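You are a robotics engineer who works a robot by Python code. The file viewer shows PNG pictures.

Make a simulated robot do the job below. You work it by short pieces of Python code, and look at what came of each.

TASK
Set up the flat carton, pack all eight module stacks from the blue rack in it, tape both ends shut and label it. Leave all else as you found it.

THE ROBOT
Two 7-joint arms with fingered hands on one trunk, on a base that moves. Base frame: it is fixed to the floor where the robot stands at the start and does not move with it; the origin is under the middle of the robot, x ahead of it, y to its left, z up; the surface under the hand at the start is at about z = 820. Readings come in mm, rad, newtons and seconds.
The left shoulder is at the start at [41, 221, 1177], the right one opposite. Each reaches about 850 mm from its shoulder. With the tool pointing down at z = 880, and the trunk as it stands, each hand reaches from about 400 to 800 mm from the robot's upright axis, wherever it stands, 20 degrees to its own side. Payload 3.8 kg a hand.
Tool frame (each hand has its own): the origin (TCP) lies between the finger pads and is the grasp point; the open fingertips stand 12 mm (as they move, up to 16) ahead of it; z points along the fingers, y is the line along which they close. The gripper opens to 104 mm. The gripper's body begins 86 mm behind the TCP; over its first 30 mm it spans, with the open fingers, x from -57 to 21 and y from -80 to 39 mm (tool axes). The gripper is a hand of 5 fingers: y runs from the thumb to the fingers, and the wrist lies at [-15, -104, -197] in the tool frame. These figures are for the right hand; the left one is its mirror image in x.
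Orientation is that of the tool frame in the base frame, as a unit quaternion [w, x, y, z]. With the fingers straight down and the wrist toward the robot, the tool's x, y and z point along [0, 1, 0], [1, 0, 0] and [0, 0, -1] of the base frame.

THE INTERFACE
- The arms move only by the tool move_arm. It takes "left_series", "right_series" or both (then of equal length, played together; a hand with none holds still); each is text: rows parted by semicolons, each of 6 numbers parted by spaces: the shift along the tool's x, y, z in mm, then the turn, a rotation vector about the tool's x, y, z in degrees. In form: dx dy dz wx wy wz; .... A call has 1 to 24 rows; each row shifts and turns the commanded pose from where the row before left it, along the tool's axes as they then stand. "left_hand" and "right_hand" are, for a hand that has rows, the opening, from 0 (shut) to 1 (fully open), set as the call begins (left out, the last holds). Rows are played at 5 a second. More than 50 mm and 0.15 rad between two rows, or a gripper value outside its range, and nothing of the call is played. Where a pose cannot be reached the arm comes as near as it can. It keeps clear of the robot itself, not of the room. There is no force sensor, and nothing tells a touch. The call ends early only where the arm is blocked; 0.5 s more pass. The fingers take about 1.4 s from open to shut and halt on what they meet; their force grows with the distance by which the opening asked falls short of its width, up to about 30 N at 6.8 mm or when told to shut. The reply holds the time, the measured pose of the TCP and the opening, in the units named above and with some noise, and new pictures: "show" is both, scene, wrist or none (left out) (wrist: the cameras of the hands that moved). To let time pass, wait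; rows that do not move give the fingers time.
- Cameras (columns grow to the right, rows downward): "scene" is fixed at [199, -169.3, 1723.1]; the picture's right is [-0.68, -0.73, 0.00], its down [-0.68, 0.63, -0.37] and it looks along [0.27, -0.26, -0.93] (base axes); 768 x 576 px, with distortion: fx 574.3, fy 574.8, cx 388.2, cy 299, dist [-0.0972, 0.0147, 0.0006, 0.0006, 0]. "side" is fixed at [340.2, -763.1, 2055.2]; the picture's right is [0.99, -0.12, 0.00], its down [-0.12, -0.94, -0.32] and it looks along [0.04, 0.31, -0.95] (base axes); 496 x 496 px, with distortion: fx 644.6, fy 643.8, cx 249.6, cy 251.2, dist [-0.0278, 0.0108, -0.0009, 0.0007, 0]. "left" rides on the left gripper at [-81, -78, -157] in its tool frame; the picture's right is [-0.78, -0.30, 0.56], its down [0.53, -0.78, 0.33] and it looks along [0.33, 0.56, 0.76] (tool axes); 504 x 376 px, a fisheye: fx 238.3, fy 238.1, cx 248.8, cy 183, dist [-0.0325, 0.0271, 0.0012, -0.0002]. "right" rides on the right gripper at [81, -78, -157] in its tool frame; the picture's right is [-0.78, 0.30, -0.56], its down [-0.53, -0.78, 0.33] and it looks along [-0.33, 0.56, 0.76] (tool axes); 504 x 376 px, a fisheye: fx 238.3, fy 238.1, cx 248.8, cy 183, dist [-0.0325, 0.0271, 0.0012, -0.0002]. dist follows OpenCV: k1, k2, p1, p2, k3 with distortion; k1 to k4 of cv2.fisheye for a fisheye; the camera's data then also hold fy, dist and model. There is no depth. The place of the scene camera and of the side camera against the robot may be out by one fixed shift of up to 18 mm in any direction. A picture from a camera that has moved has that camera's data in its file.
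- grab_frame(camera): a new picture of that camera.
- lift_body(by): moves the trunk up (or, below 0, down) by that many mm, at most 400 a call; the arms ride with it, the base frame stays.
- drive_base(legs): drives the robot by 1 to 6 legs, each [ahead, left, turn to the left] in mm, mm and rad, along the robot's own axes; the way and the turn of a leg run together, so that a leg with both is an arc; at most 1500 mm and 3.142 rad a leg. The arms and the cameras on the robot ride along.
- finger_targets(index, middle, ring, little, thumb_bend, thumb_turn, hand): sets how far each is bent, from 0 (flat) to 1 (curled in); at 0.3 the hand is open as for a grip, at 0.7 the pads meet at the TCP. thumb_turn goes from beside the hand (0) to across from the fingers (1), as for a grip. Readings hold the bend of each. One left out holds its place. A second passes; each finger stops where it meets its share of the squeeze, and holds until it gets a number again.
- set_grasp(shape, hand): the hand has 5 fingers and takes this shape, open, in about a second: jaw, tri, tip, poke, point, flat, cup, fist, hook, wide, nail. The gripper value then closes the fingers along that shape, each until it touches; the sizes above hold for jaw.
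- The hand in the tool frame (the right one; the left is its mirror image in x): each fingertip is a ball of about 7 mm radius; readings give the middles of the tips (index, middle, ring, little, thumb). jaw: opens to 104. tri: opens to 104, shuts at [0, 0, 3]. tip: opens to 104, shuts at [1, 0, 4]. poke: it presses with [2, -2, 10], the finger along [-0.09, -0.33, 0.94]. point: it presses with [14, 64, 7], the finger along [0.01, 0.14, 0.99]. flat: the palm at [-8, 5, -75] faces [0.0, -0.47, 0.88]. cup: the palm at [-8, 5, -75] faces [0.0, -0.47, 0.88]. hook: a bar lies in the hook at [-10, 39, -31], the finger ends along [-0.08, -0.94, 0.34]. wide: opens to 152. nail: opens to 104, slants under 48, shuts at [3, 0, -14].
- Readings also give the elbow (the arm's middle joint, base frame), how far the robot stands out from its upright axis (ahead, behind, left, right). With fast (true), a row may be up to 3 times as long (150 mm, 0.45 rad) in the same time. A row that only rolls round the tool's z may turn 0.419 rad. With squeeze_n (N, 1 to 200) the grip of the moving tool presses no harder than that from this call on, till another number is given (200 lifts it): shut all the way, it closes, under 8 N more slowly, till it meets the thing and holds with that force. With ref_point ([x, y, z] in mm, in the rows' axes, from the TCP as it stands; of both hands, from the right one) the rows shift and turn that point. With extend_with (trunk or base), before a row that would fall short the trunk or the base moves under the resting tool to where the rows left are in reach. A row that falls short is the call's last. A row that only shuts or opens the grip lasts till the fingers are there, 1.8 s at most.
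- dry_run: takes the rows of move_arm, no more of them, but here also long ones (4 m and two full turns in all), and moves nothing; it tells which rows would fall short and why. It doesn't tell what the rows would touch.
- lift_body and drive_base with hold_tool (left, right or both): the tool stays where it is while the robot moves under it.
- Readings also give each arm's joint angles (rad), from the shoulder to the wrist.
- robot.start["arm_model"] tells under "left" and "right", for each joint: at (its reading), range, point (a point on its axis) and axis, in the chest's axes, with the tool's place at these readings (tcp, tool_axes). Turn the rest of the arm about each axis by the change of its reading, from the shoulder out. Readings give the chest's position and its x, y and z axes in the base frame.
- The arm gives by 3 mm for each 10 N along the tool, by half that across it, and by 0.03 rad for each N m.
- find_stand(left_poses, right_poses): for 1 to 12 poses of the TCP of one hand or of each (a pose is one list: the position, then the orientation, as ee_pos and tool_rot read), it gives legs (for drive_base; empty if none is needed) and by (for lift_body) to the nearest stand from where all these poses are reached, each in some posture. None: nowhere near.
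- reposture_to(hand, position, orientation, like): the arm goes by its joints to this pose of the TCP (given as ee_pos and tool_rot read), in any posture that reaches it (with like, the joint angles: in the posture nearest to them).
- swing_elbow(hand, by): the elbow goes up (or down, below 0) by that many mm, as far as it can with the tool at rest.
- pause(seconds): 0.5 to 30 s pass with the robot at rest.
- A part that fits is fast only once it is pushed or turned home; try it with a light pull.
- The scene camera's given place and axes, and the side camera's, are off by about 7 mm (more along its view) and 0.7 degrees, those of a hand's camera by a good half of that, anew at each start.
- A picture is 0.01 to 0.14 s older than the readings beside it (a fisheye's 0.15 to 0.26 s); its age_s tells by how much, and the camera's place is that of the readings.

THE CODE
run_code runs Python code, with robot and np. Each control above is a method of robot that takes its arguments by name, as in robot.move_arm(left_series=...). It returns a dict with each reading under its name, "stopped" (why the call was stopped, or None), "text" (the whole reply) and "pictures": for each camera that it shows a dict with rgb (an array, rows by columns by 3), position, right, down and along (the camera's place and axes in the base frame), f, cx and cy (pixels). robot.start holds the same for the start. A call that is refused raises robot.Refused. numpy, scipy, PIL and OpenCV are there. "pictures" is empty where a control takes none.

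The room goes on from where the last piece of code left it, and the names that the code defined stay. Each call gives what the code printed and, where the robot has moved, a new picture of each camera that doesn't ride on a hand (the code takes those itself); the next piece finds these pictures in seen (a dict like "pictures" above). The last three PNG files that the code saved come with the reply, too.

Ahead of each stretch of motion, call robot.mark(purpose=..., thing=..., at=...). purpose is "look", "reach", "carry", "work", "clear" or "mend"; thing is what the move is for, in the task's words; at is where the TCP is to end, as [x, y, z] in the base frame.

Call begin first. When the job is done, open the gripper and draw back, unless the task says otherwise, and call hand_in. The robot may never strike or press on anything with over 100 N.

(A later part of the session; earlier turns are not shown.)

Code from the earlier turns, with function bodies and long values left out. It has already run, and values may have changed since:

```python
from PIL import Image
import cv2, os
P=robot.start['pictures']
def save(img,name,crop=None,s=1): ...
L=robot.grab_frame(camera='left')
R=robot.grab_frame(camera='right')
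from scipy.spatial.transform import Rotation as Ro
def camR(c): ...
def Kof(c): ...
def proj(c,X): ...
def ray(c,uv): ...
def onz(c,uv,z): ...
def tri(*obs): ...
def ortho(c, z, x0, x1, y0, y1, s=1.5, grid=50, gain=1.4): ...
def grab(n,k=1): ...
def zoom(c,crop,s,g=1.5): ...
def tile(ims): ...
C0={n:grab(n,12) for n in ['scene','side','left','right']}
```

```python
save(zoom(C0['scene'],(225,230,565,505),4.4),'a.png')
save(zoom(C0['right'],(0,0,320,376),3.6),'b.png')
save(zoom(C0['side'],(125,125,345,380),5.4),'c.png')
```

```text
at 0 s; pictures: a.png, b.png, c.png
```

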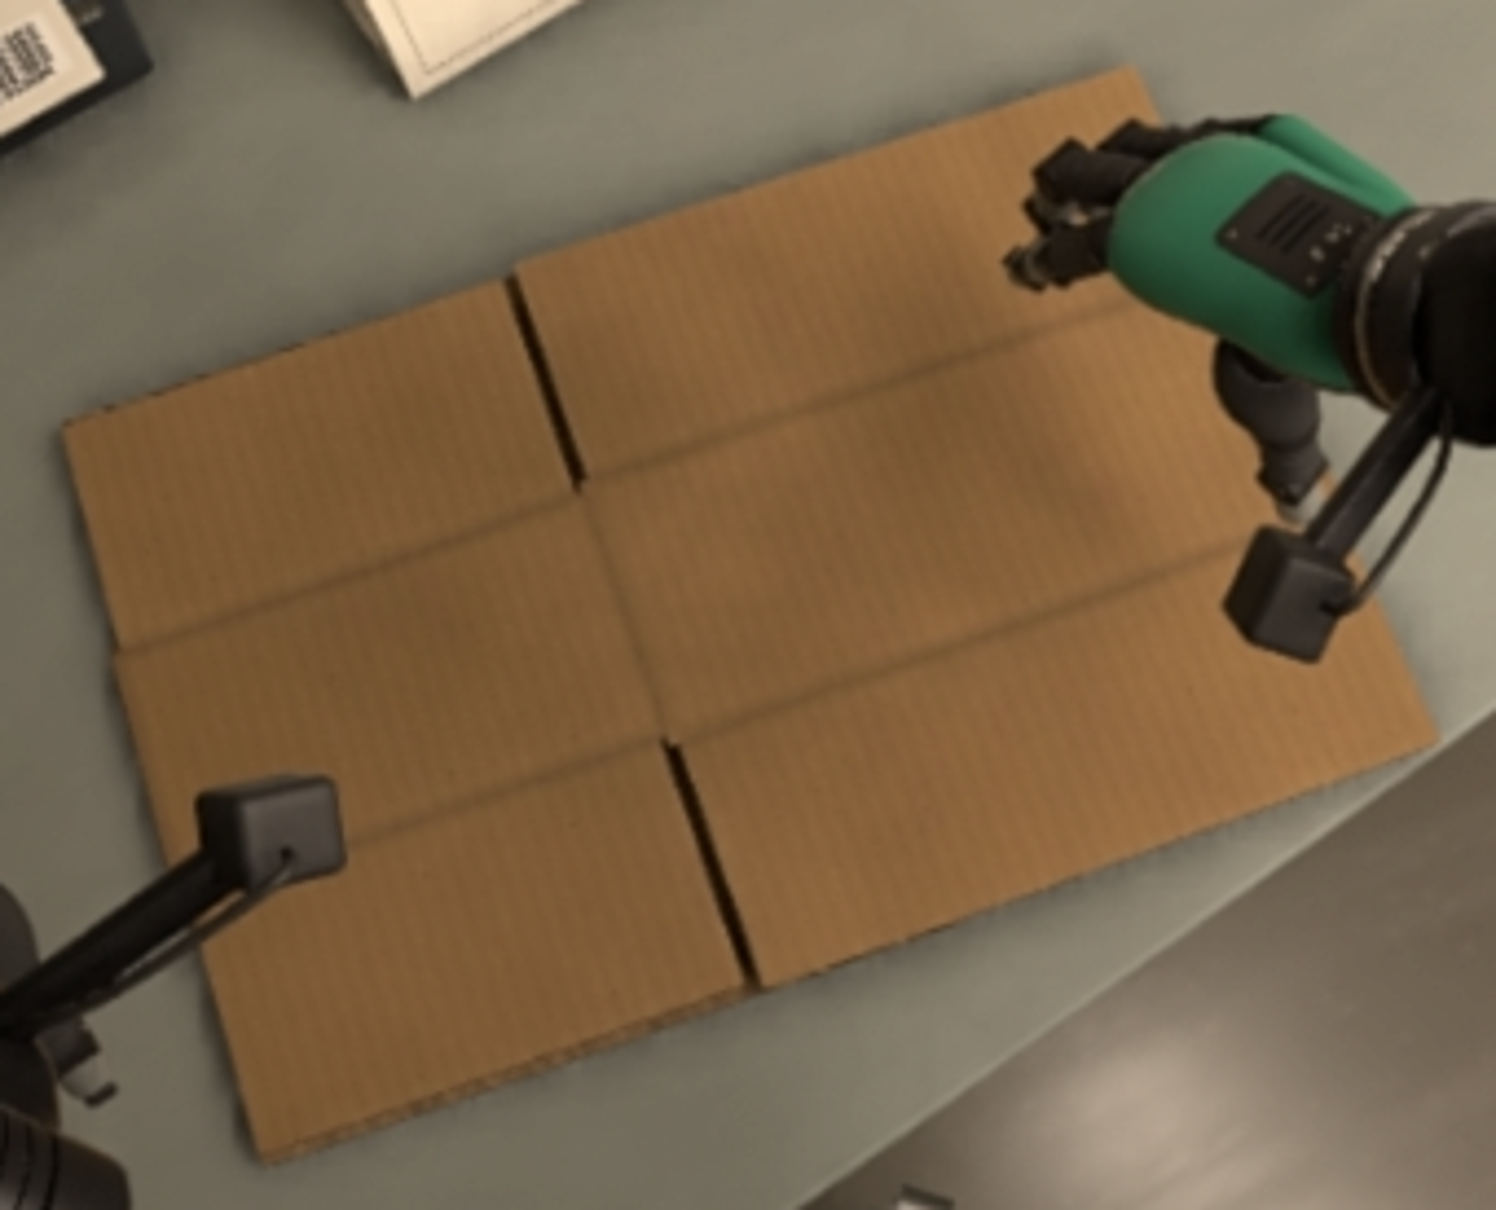

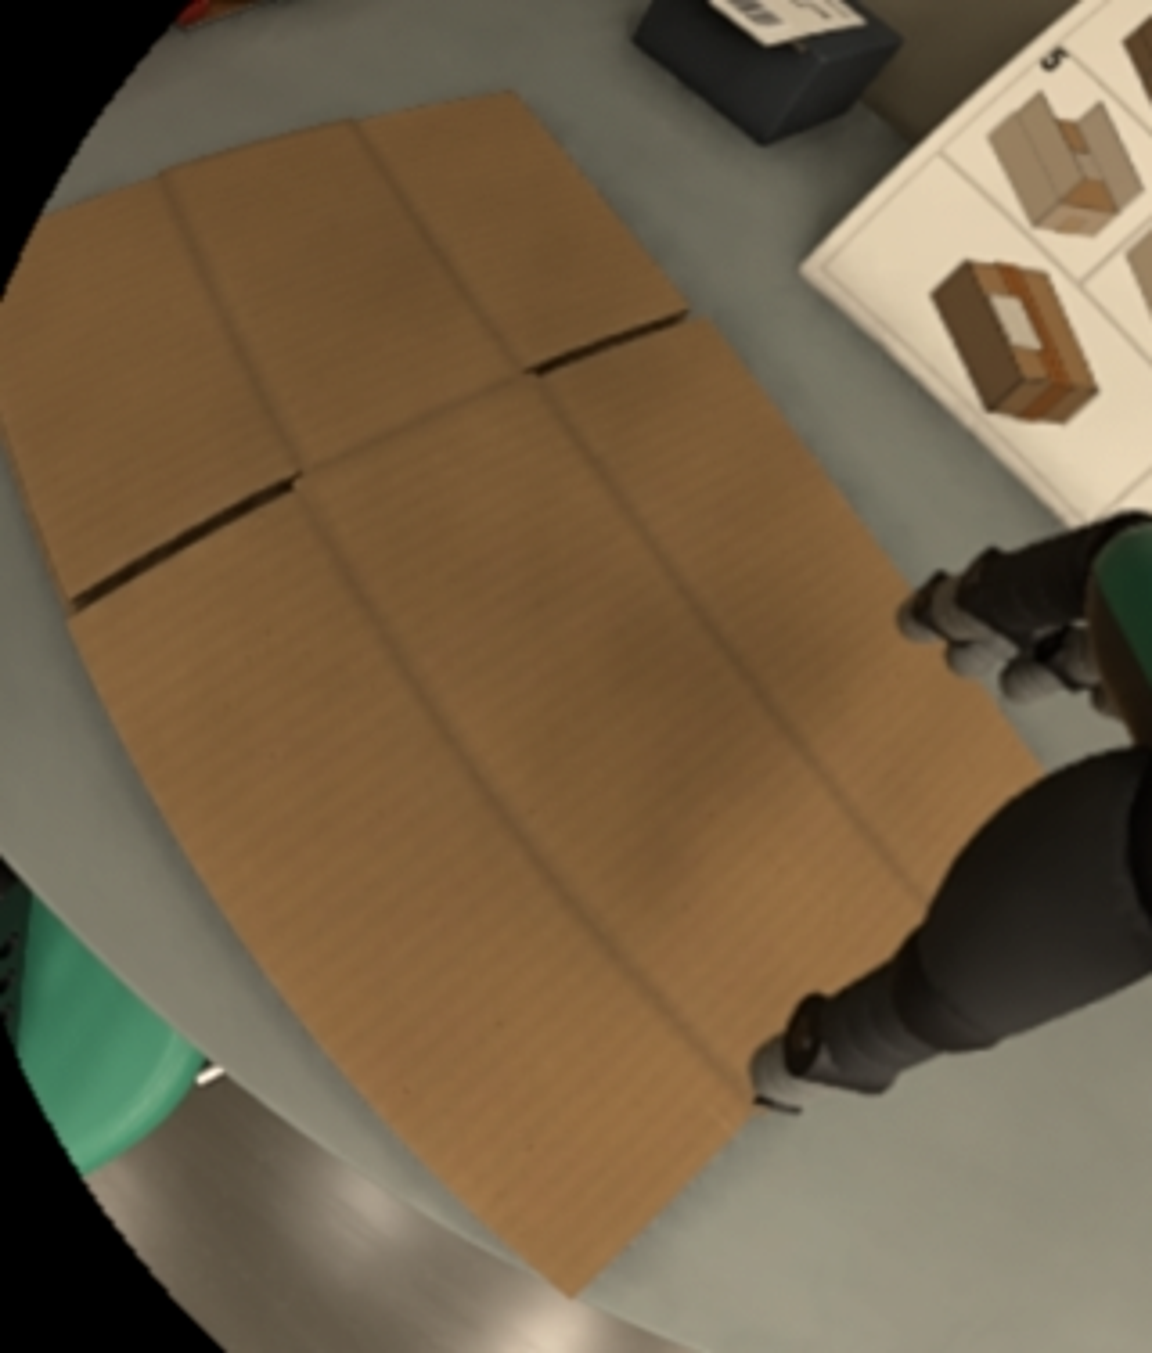

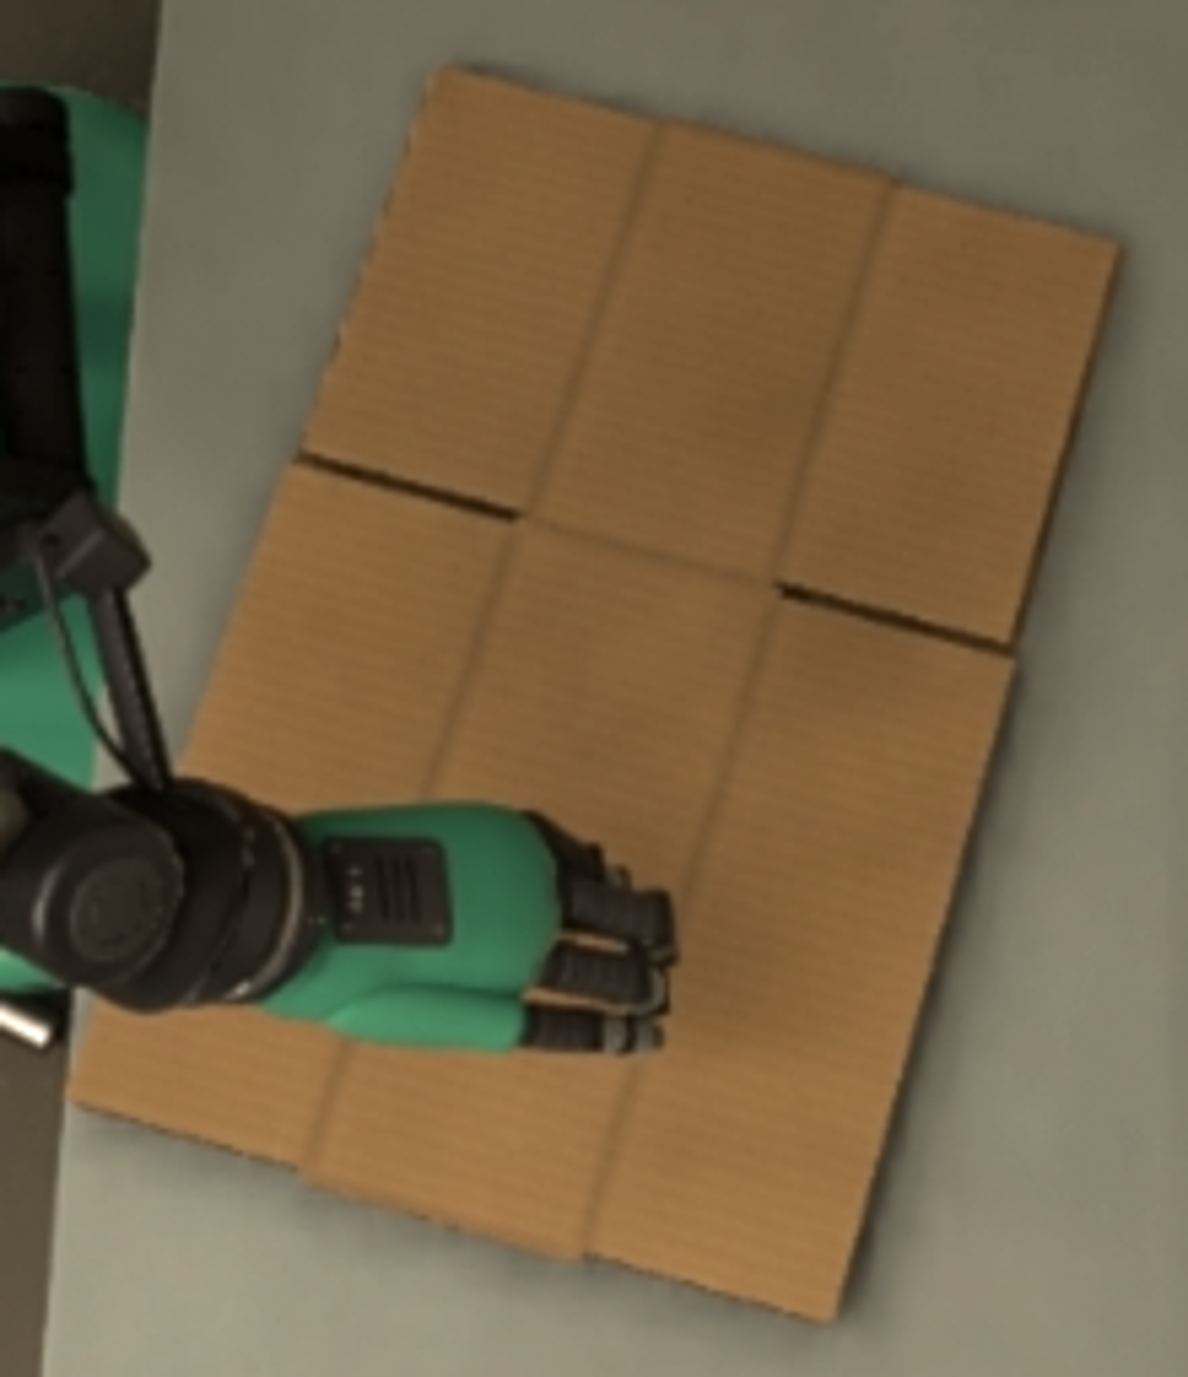

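```python
save(zoom(C0['left'],(260,0,504,330),4.5),'a.png')
save(zoom(C0['right'],(160,0,470,200),4.5),'b.png')
save(tile([zoom(C0['scene'],(230,0,530,260),3.2),zoom(C0['side'],(340,130,496,496),3.2)]),'c.png')
```

```text
at 0 s; pictures: a.png, b.png, c.png
```

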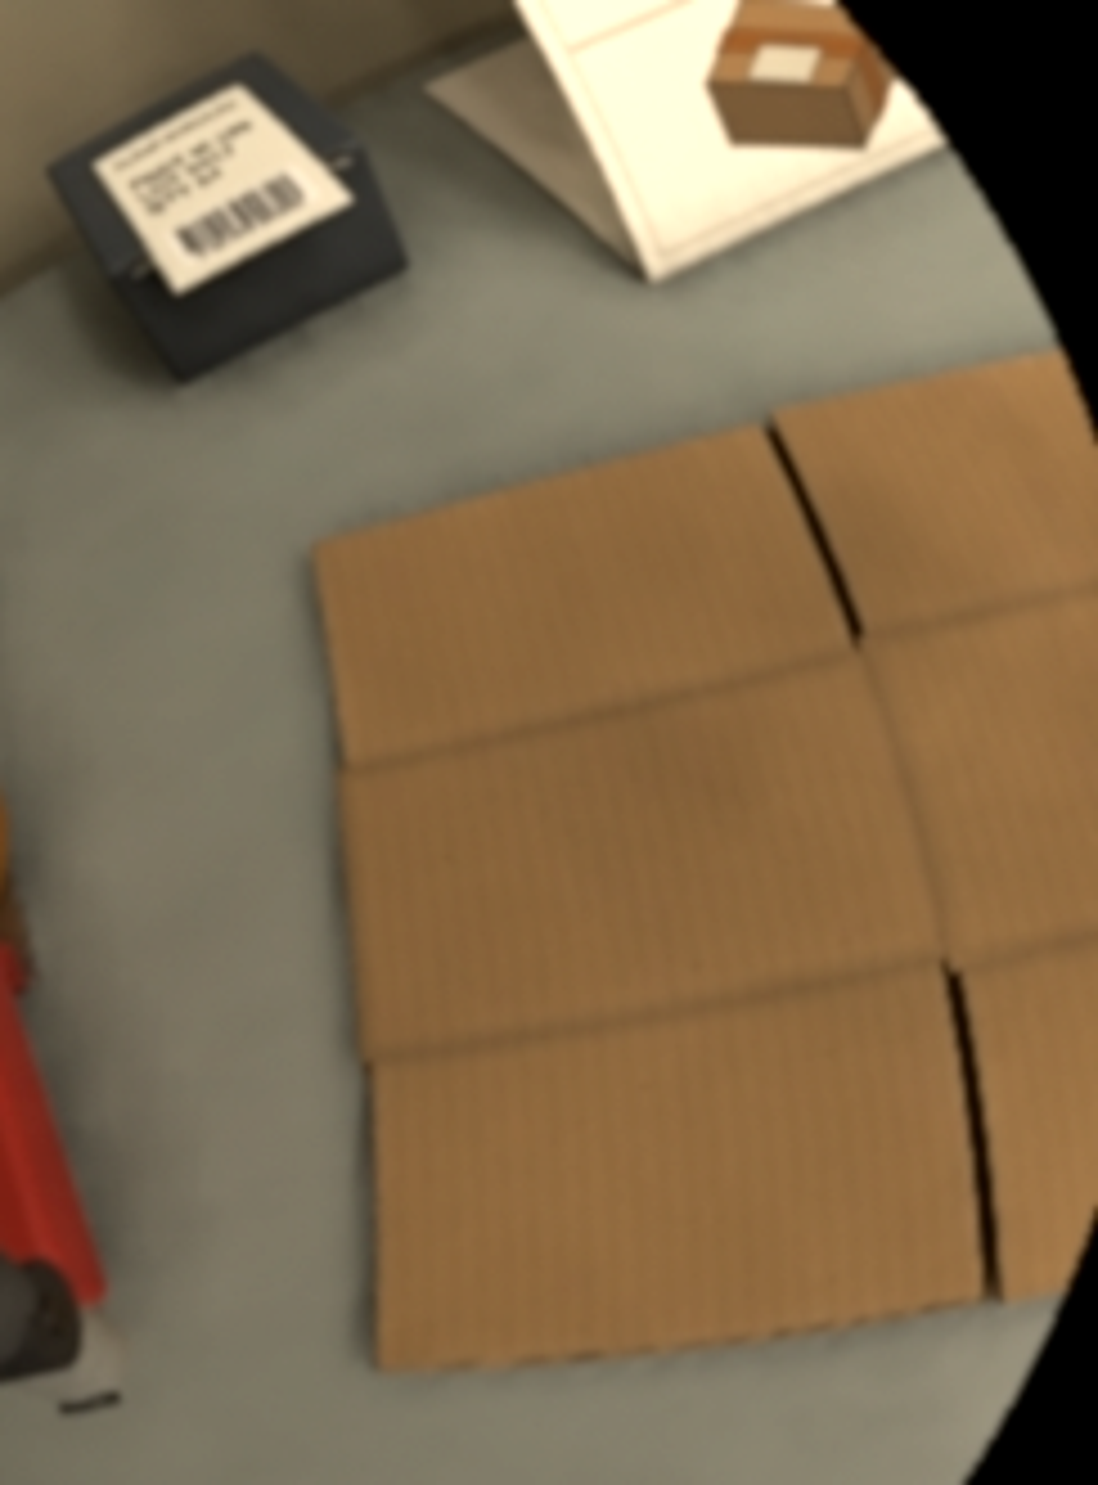

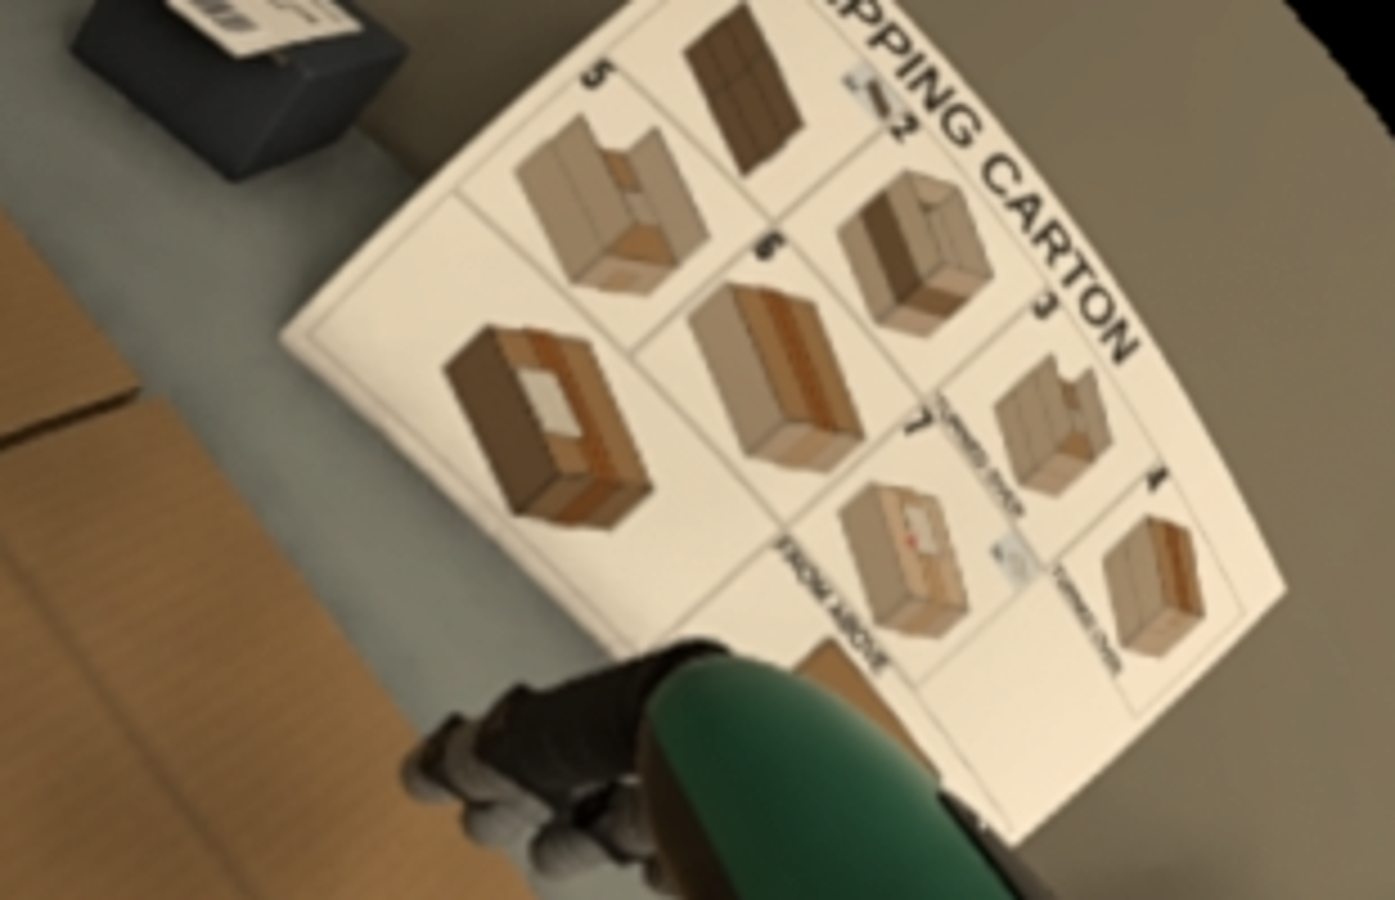

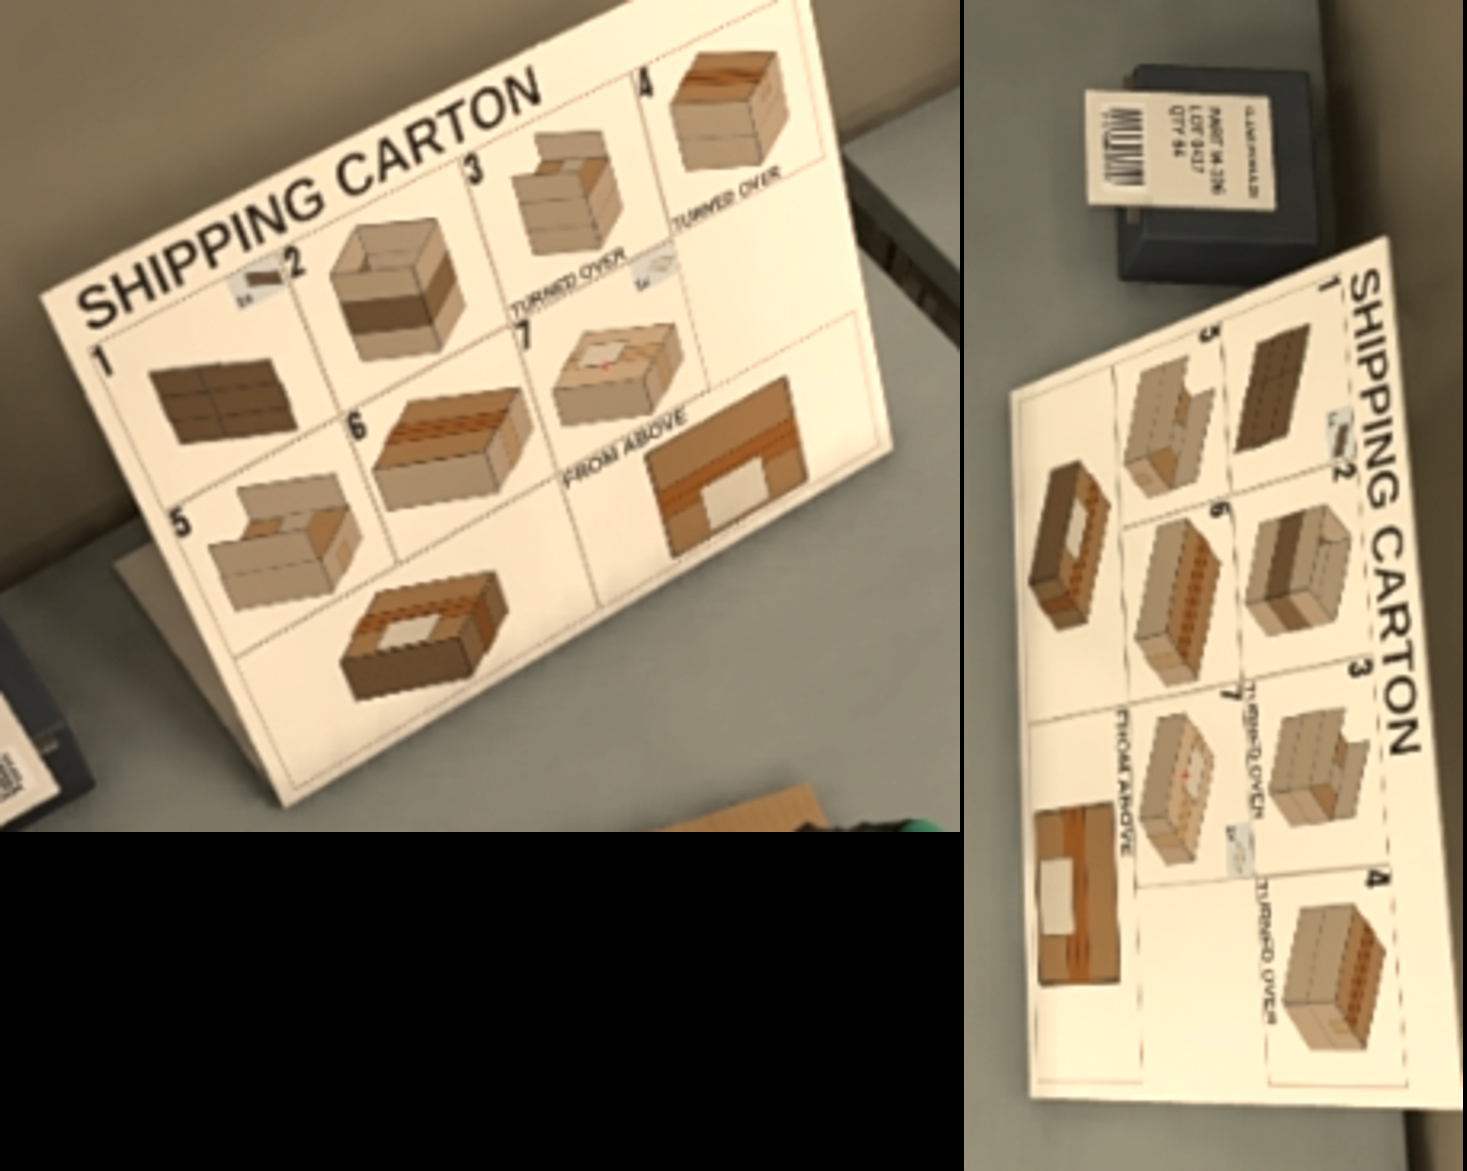

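```python
from scipy.optimize import least_squares
def uz(crop,s,off=0): return lambda x,y:(crop[0]+(x-off+0.5)/s-0.5,crop[1]+(y+0.5)/s-0.5)
OBS=[]
def addobs(name,c,f,d):
    for k,v in d.items(): OBS.append((name,c,k,np.array(f(*v))))
addobs('scene',C0['scene'],uz((225,230),4.4),dict(A=(63,428),B=(510,274),C=(1130,66),D=(1440,738),E=(752,984),F=(263,1156),G=(581,487),H=(670,742),I=(120,655)))
addobs('right',C0['right'],uz((0,0),3.6),dict(A=(513,91),B=(689,314),D=(572,1298),E=(73,609),G=(531,372),H=(298,480),I=(353,122),J=(165,177)))
addobs('side',C0['side'],uz((125,125),5.4),dict(A=(1119,243),B=(1014,653),C=(833,1323),D=(68,1099),E=(297,458),F=(437,68),G=(778,588),H=(520,517),I=(895,184),J=(661,123)))
addobs('left',C0['left'],uz((260,0),4.5),dict(A=(313,545),B=(766,420),E=(994,1296),F=(378,1367),G=(859,644),H=(950,968),I=(345,771),J=(368,1060),l1=(93,162),l2=(240,84),l3=(355,200),l4=(177,295),c1=(652,282),c5=(425,88),s1=(181,384),s2=(409,266)))
addobs('right',C0['right'],uz((160,0),4.5),dict(l3=(238,57),l2=(361,27),c1=(277,338),c3=(1288,590),c2=(1015,847),s1=(70,50),s2=(233,183),n5=(597,75),n6=(768,246),n3=(1045,304),n4=(1158,478),n2=(905,129),red=(911,541)))
addobs('scene',C0['scene'],uz((230,0),3.2),dict(c1=(285,806),c2=(892,449),c4=(39,297),c5=(115,567),n5=(179,522),n6=(357,426),n3=(473,169),n4=(645,84),n2=(294,262),red=(605,367)))
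addobs('side',C0['side'],uz((340,130),3.2,503*0+964),dict(c1=(1009,393),c2=(1030,1098),c4=(1387,236),n5=(1209,334),n6=(1219,509),n3=(1360,668),n4=(1377,878),n2=(1344,471),red=(1185,775)))
addobs('scene',C0['scene'],uz((150,170),6,764),dict(l1=(922,289),l2=(1171,154),l3=(1359,463),l4=(1108,608),s1=(1068,657),s2=(1425,455)))
addobs('side',C0['side'],uz((190,0),5.5),dict(l1=(1350,882),l2=(1361,1076),l3=(1037,1066),l4=(1033,869),s2=(1091,1197),knob=(685,405),rol=(974,525)))
addobs('scene',C0['scene'],uz((0,300),4),dict(knob=(514,433),rol=(511,132)))
CORR={n:np.zeros(6) for n in ['scene','side','left','right']}
def fix(name,c,x=None):
    x=CORR[name] if x is None else x
    c=dict(c);M=camR(c)
    if name in('scene','side'): c['position']=c['position']+x[:3]
    else: c['position']=c['position']+x[:3]@M
    M2=Ro.from_rotvec(np.radians(x[3:])).as_matrix()@M
    c['right'],c['down'],c['along']=M2;return c
KNOWN={}
def bundle(verbose=True):
    names=['scene','side','left','right'];keys=sorted({o[2] for o in OBS if o[2] not in KNOWN})
    keys=[k for k in keys if sum(o[2]==k for o in OBS)>1]
    X0=[tri(*[(fix(o[0],o[1]),o[3]) for o in OBS if o[2]==k])[0] for k in keys]
    def res(p):
        cs={n:p[6*i:6*i+6] for i,n in enumerate(names)};X=dict(zip(keys,p[24:].reshape(-1,3)));X.update({k:v[0] for k,v in KNOWN.items()})
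        r=[];cache={}
        for n,c,k,uv in OBS:
            if k not in X: continue
            if id(c) not in cache: cache[id(c)]=fix(n,c,cs[n])
            r+=list((proj(cache[id(c)],X[k])[0]-uv)/(KNOWN[k][1] if k in KNOWN else 0.5))
        for n in names:
            r+=list(cs[n]/(np.array([12,12,12,.6,.6,.6]) if n in('scene','side') else np.array([2.5,2.5,2.5,.3,.3,.3])))
        return np.array(r)
    s=least_squares(res,np.r_[np.concatenate([CORR[n] for n in names]),np.ravel(X0)],loss='soft_l1',f_scale=2)
    for i,n in enumerate(names): CORR[n]=s.x[6*i:6*i+6]
    X=dict(zip(keys,s.x[24:].reshape(-1,3)))
    if verbose:
        print('rms',np.sqrt(np.mean(s.fun**2)),'max',abs(s.fun).max())
        for n in names: print(n,np.round(CORR[n],2).tolist())
    return X
PT=bundle()
for k,v in PT.items(): print(k,v)
```

```text
rms 3.894096135932383 max 37.52192525924983
scene [-3.05, 6.18, -5.65, 0.31, 0.36, 0.17]
side [9.6, 5.94, -4.45, -0.42, 0.21, -0.05]
left [-0.2, 0.84, 2.67, -0.1, 0.03, -0.07]
right [2.9, 1.0, -1.84, -0.08, -0.08, -0.05]
A [ 589.5 -186.1  828.9]
B [ 521.3 -348.6  832. ]
C [ 422.  -585.7  832.4]
D [ 161.8 -473.4  834.4]
E [ 266.1 -238.3  833.9]
F [336.3 -76.6 828.7]
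G [ 439.3 -312.7  833.6]
H [ 347.2 -273.1  833.5]
I [ 507.2 -149.   827.4]
J [ 421.6 -111.3  826.4]
c1 [ 605.  -371.6  824.3]
c2 [ 533.9 -756.   916.2]
c4 [ 756.3 -393.7 1083.7]
c5 [ 792.7 -399.8  823.9]
knob [580.   18.1 879.1]
l1 [ 784.1 -222.3  897.5]
l2 [ 771.2 -298.1  896.7]
l3 [ 658.3 -279.1  894.9]
l4 [ 671.1 -202.8  894.3]
n2 [ 717.8 -505.5 1051.6]
n3 [ 702.9 -604.9 1052.1]
n4 [ 687.4 -705.2 1052.3]
n5 [ 689.6 -398.6  976.1]
n6 [ 673.9 -498.5  975.9]
red [ 634.9 -633.5  943.5]
rol [681.6 -47.3 877.5]
s1 [ 706.3 -188.9  825.2]
s2 [ 687.4 -304.3  823.7]
at 0 s; pictures: none, as the robot has not moved
```

```python
OBS[:]=[o for o in OBS if not(o[0]=='right' and o[2]=='c2')]
PT=bundle()
for k,v in PT.items(): print(k,v)
def Rq(q): return Ro.from_quat([q[1],q[2],q[3],q[0]]).as_matrix()
def qR(R):
    q=Ro.from_matrix(R).as_quat(); return [float(q[3]),float(q[0]),float(q[1]),float(q[2])]
ST=robot.start
def tips(st,h): return np.array(st[h+'_ee_pos'])+np.array(st[h+'_fingertips'])@Rq(st[h+'_tool_rot']).T
def zmark(name,c,crop,s,pts,g=1.5,col=(0,255,255)):
    im=zoom(c,crop,s,g).copy()
    if len(pts):
      for uv in proj(fix(name,c),pts):
        p=((uv[0]-crop[0]+.5)*s-.5,(uv[1]-crop[1]+.5)*s-.5)
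        if abs(p[0])<1e4 and abs(p[1])<1e4: cv2.circle(im,(int(p[0]),int(p[1])),3,col,-1)
    return im
T=np.r_[tips(ST,'left'),tips(ST,'right')]
save(tile([zmark('scene',C0['scene'],(440,240,550,370),6,T,2),zmark('side',C0['side'],(195,30,305,110),7,T,2)]),'a.png')
save(tile([zmark('left',C0['left'],(160,130,300,330),5,T,2),zmark('right',C0['right'],(190,130,330,330),5,T,2)]),'b.png')
```

```text
rms 0.5109339543249808 max 3.7453775618006944
scene [-2.32, 0.54, -4.08, 0.62, 0.59, 0.15]
side [2.81, 8.08, -2.73, -0.33, -0.09, -0.06]
left [-0.12, 0.87, 3.0, -0.05, 0.05, -0.09]
right [2.9, 0.78, -1.86, -0.0, -0.1, 0.03]
A [ 590.1 -185.7  827.5]
B [ 521.5 -348.4  831.1]
C [ 421.9 -585.7  830.3]
D [ 161.6 -473.6  834.5]
E [ 265.9 -238.2  833.1]
F [336.3 -75.9 826.9]
G [ 439.4 -312.6  832.7]
H [ 347.2 -273.   832.7]
I [ 507.7 -148.6  826.1]
J [ 421.8 -110.9  825.1]
c1 [ 605.5 -371.5  823.2]
c2 [ 542.4 -788.1  823.3]
c4 [ 755.2 -394.  1084.7]
c5 [ 792.3 -398.9  823.6]
knob [580.9  19.  877.9]
l1 [ 785.  -222.   896.5]
l2 [ 771.9 -297.9  895.7]
l3 [ 658.6 -279.   894.1]
l4 [ 671.6 -202.6  893.5]
n2 [ 717.3 -505.5 1051.3]
n3 [ 702.4 -604.8 1051.6]
n4 [ 686.9 -705.2 1051.4]
n5 [ 689.4 -398.6  975.8]
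n6 [ 673.6 -498.5  975.5]
red [ 634.6 -633.4  942.8]
rol [682.6 -46.6 876.5]
s1 [ 707.2 -188.4  823.7]
s2 [ 688.2 -304.1  822.4]
at 0 s; pictures: a.png, b.png
```

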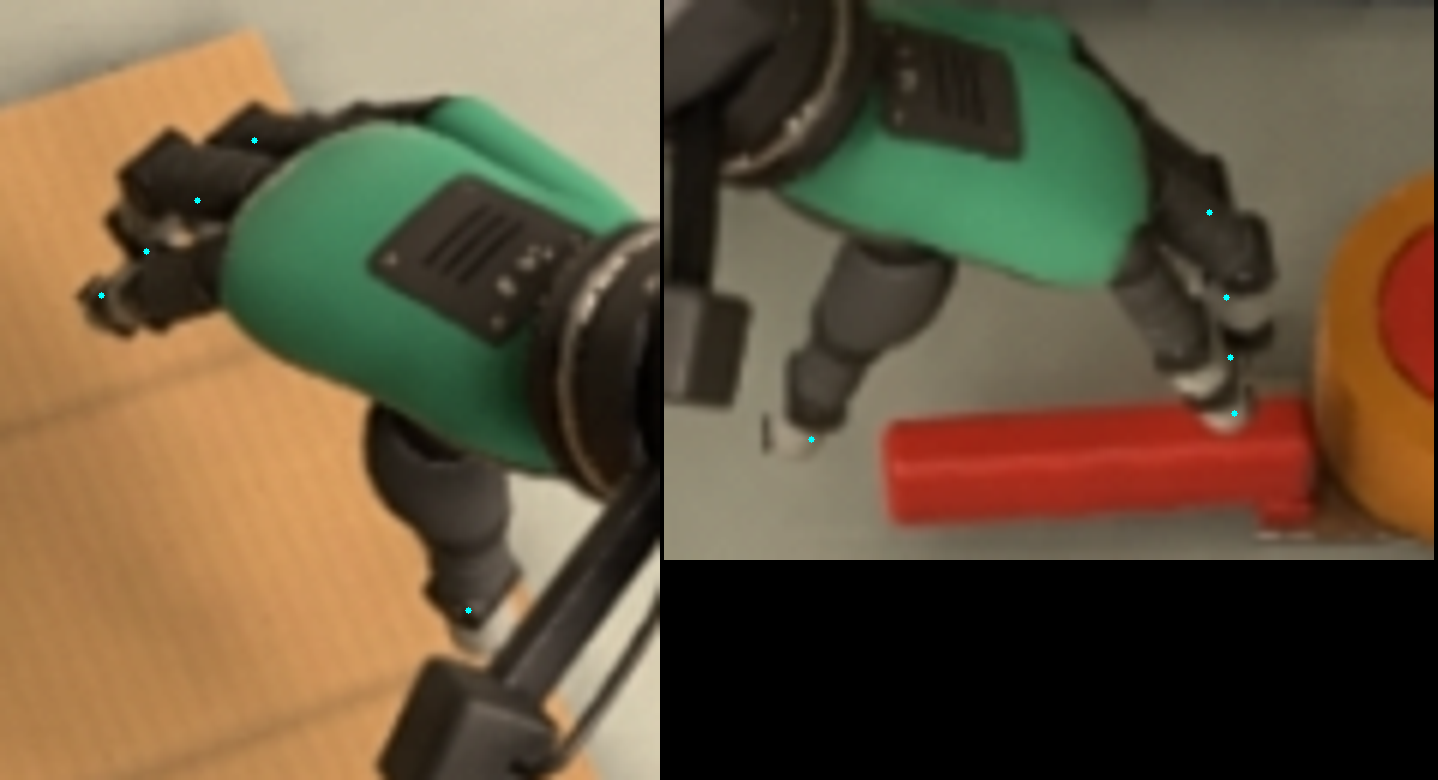

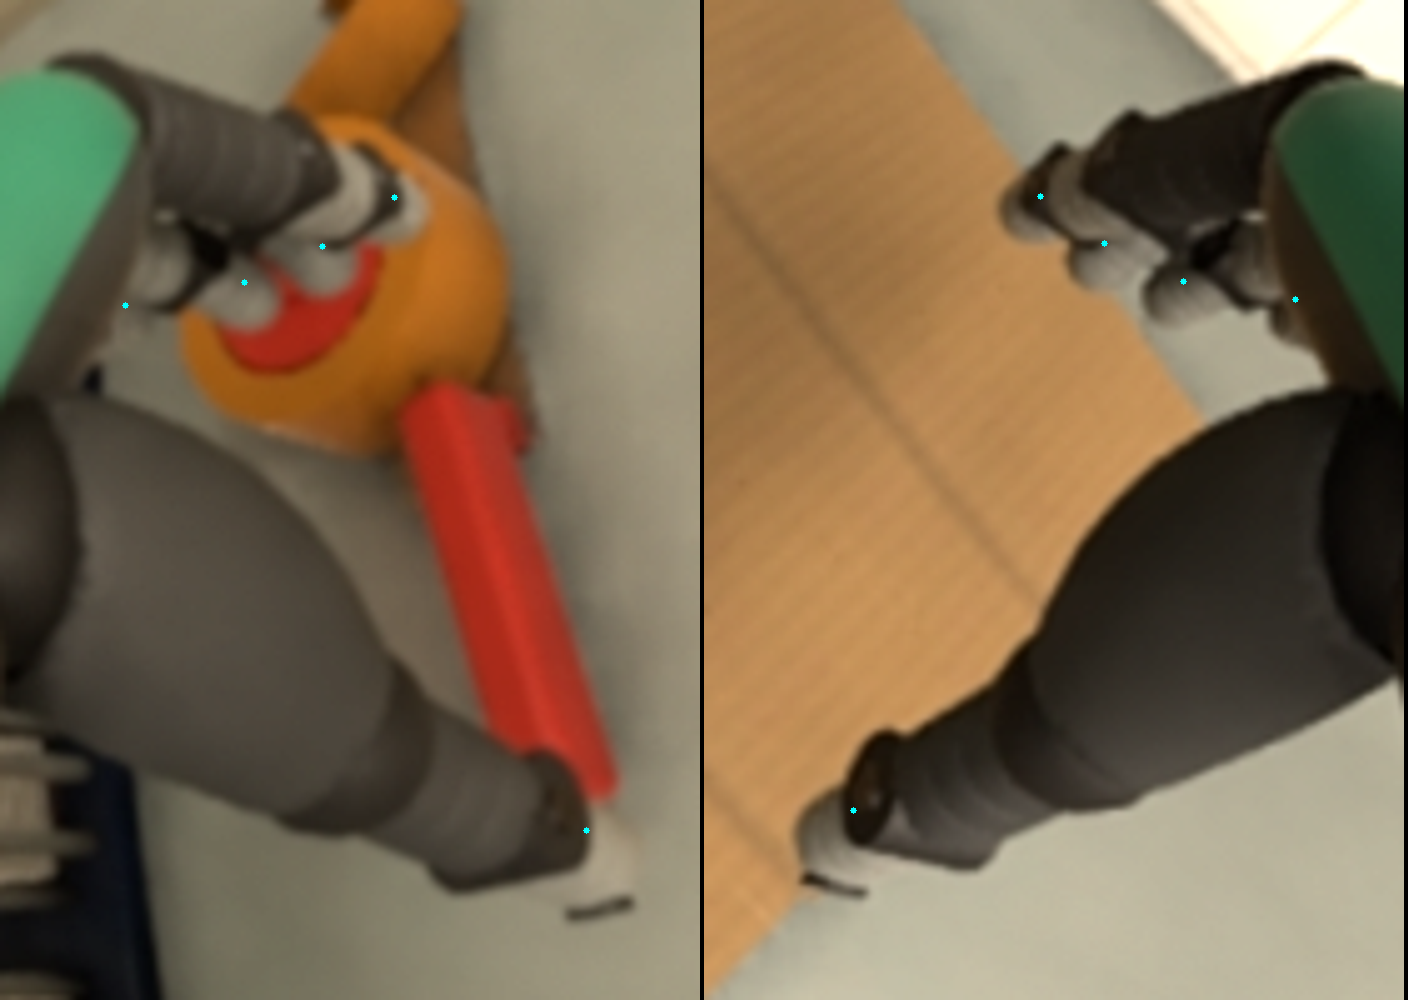

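```python
F0={n:fix(n,C0[n]) for n in C0}
save(tile([ortho(F0['scene'],890,280,720,120,330,2.2,grid=20,gain=2.2),ortho(F0['side'],890,280,720,120,330,2.2,grid=20,gain=2.2),ortho(F0['left'],890,280,720,150,430,2.2,grid=20,gain=2.2)]),'a.png')
save(tile([ortho(F0['scene'],875,350,720,-80,90,3,grid=20,gain=2.2),ortho(F0['side'],875,350,720,-80,90,3,grid=20,gain=2.2),ortho(F0['left'],875,350,720,-80,90,3,grid=20,gain=2.2)]),'b.png')
save(tile([zoom(C0['scene'],(110,318,155,370),12,2.5),zoom(C0['side'],(340,75,385,120),12,2.5),zoom(C0['left'],(215,108,260,155),10,2.5)]),'c.png')
```

```text
at 0 s; pictures: a.png, b.png, c.png
```

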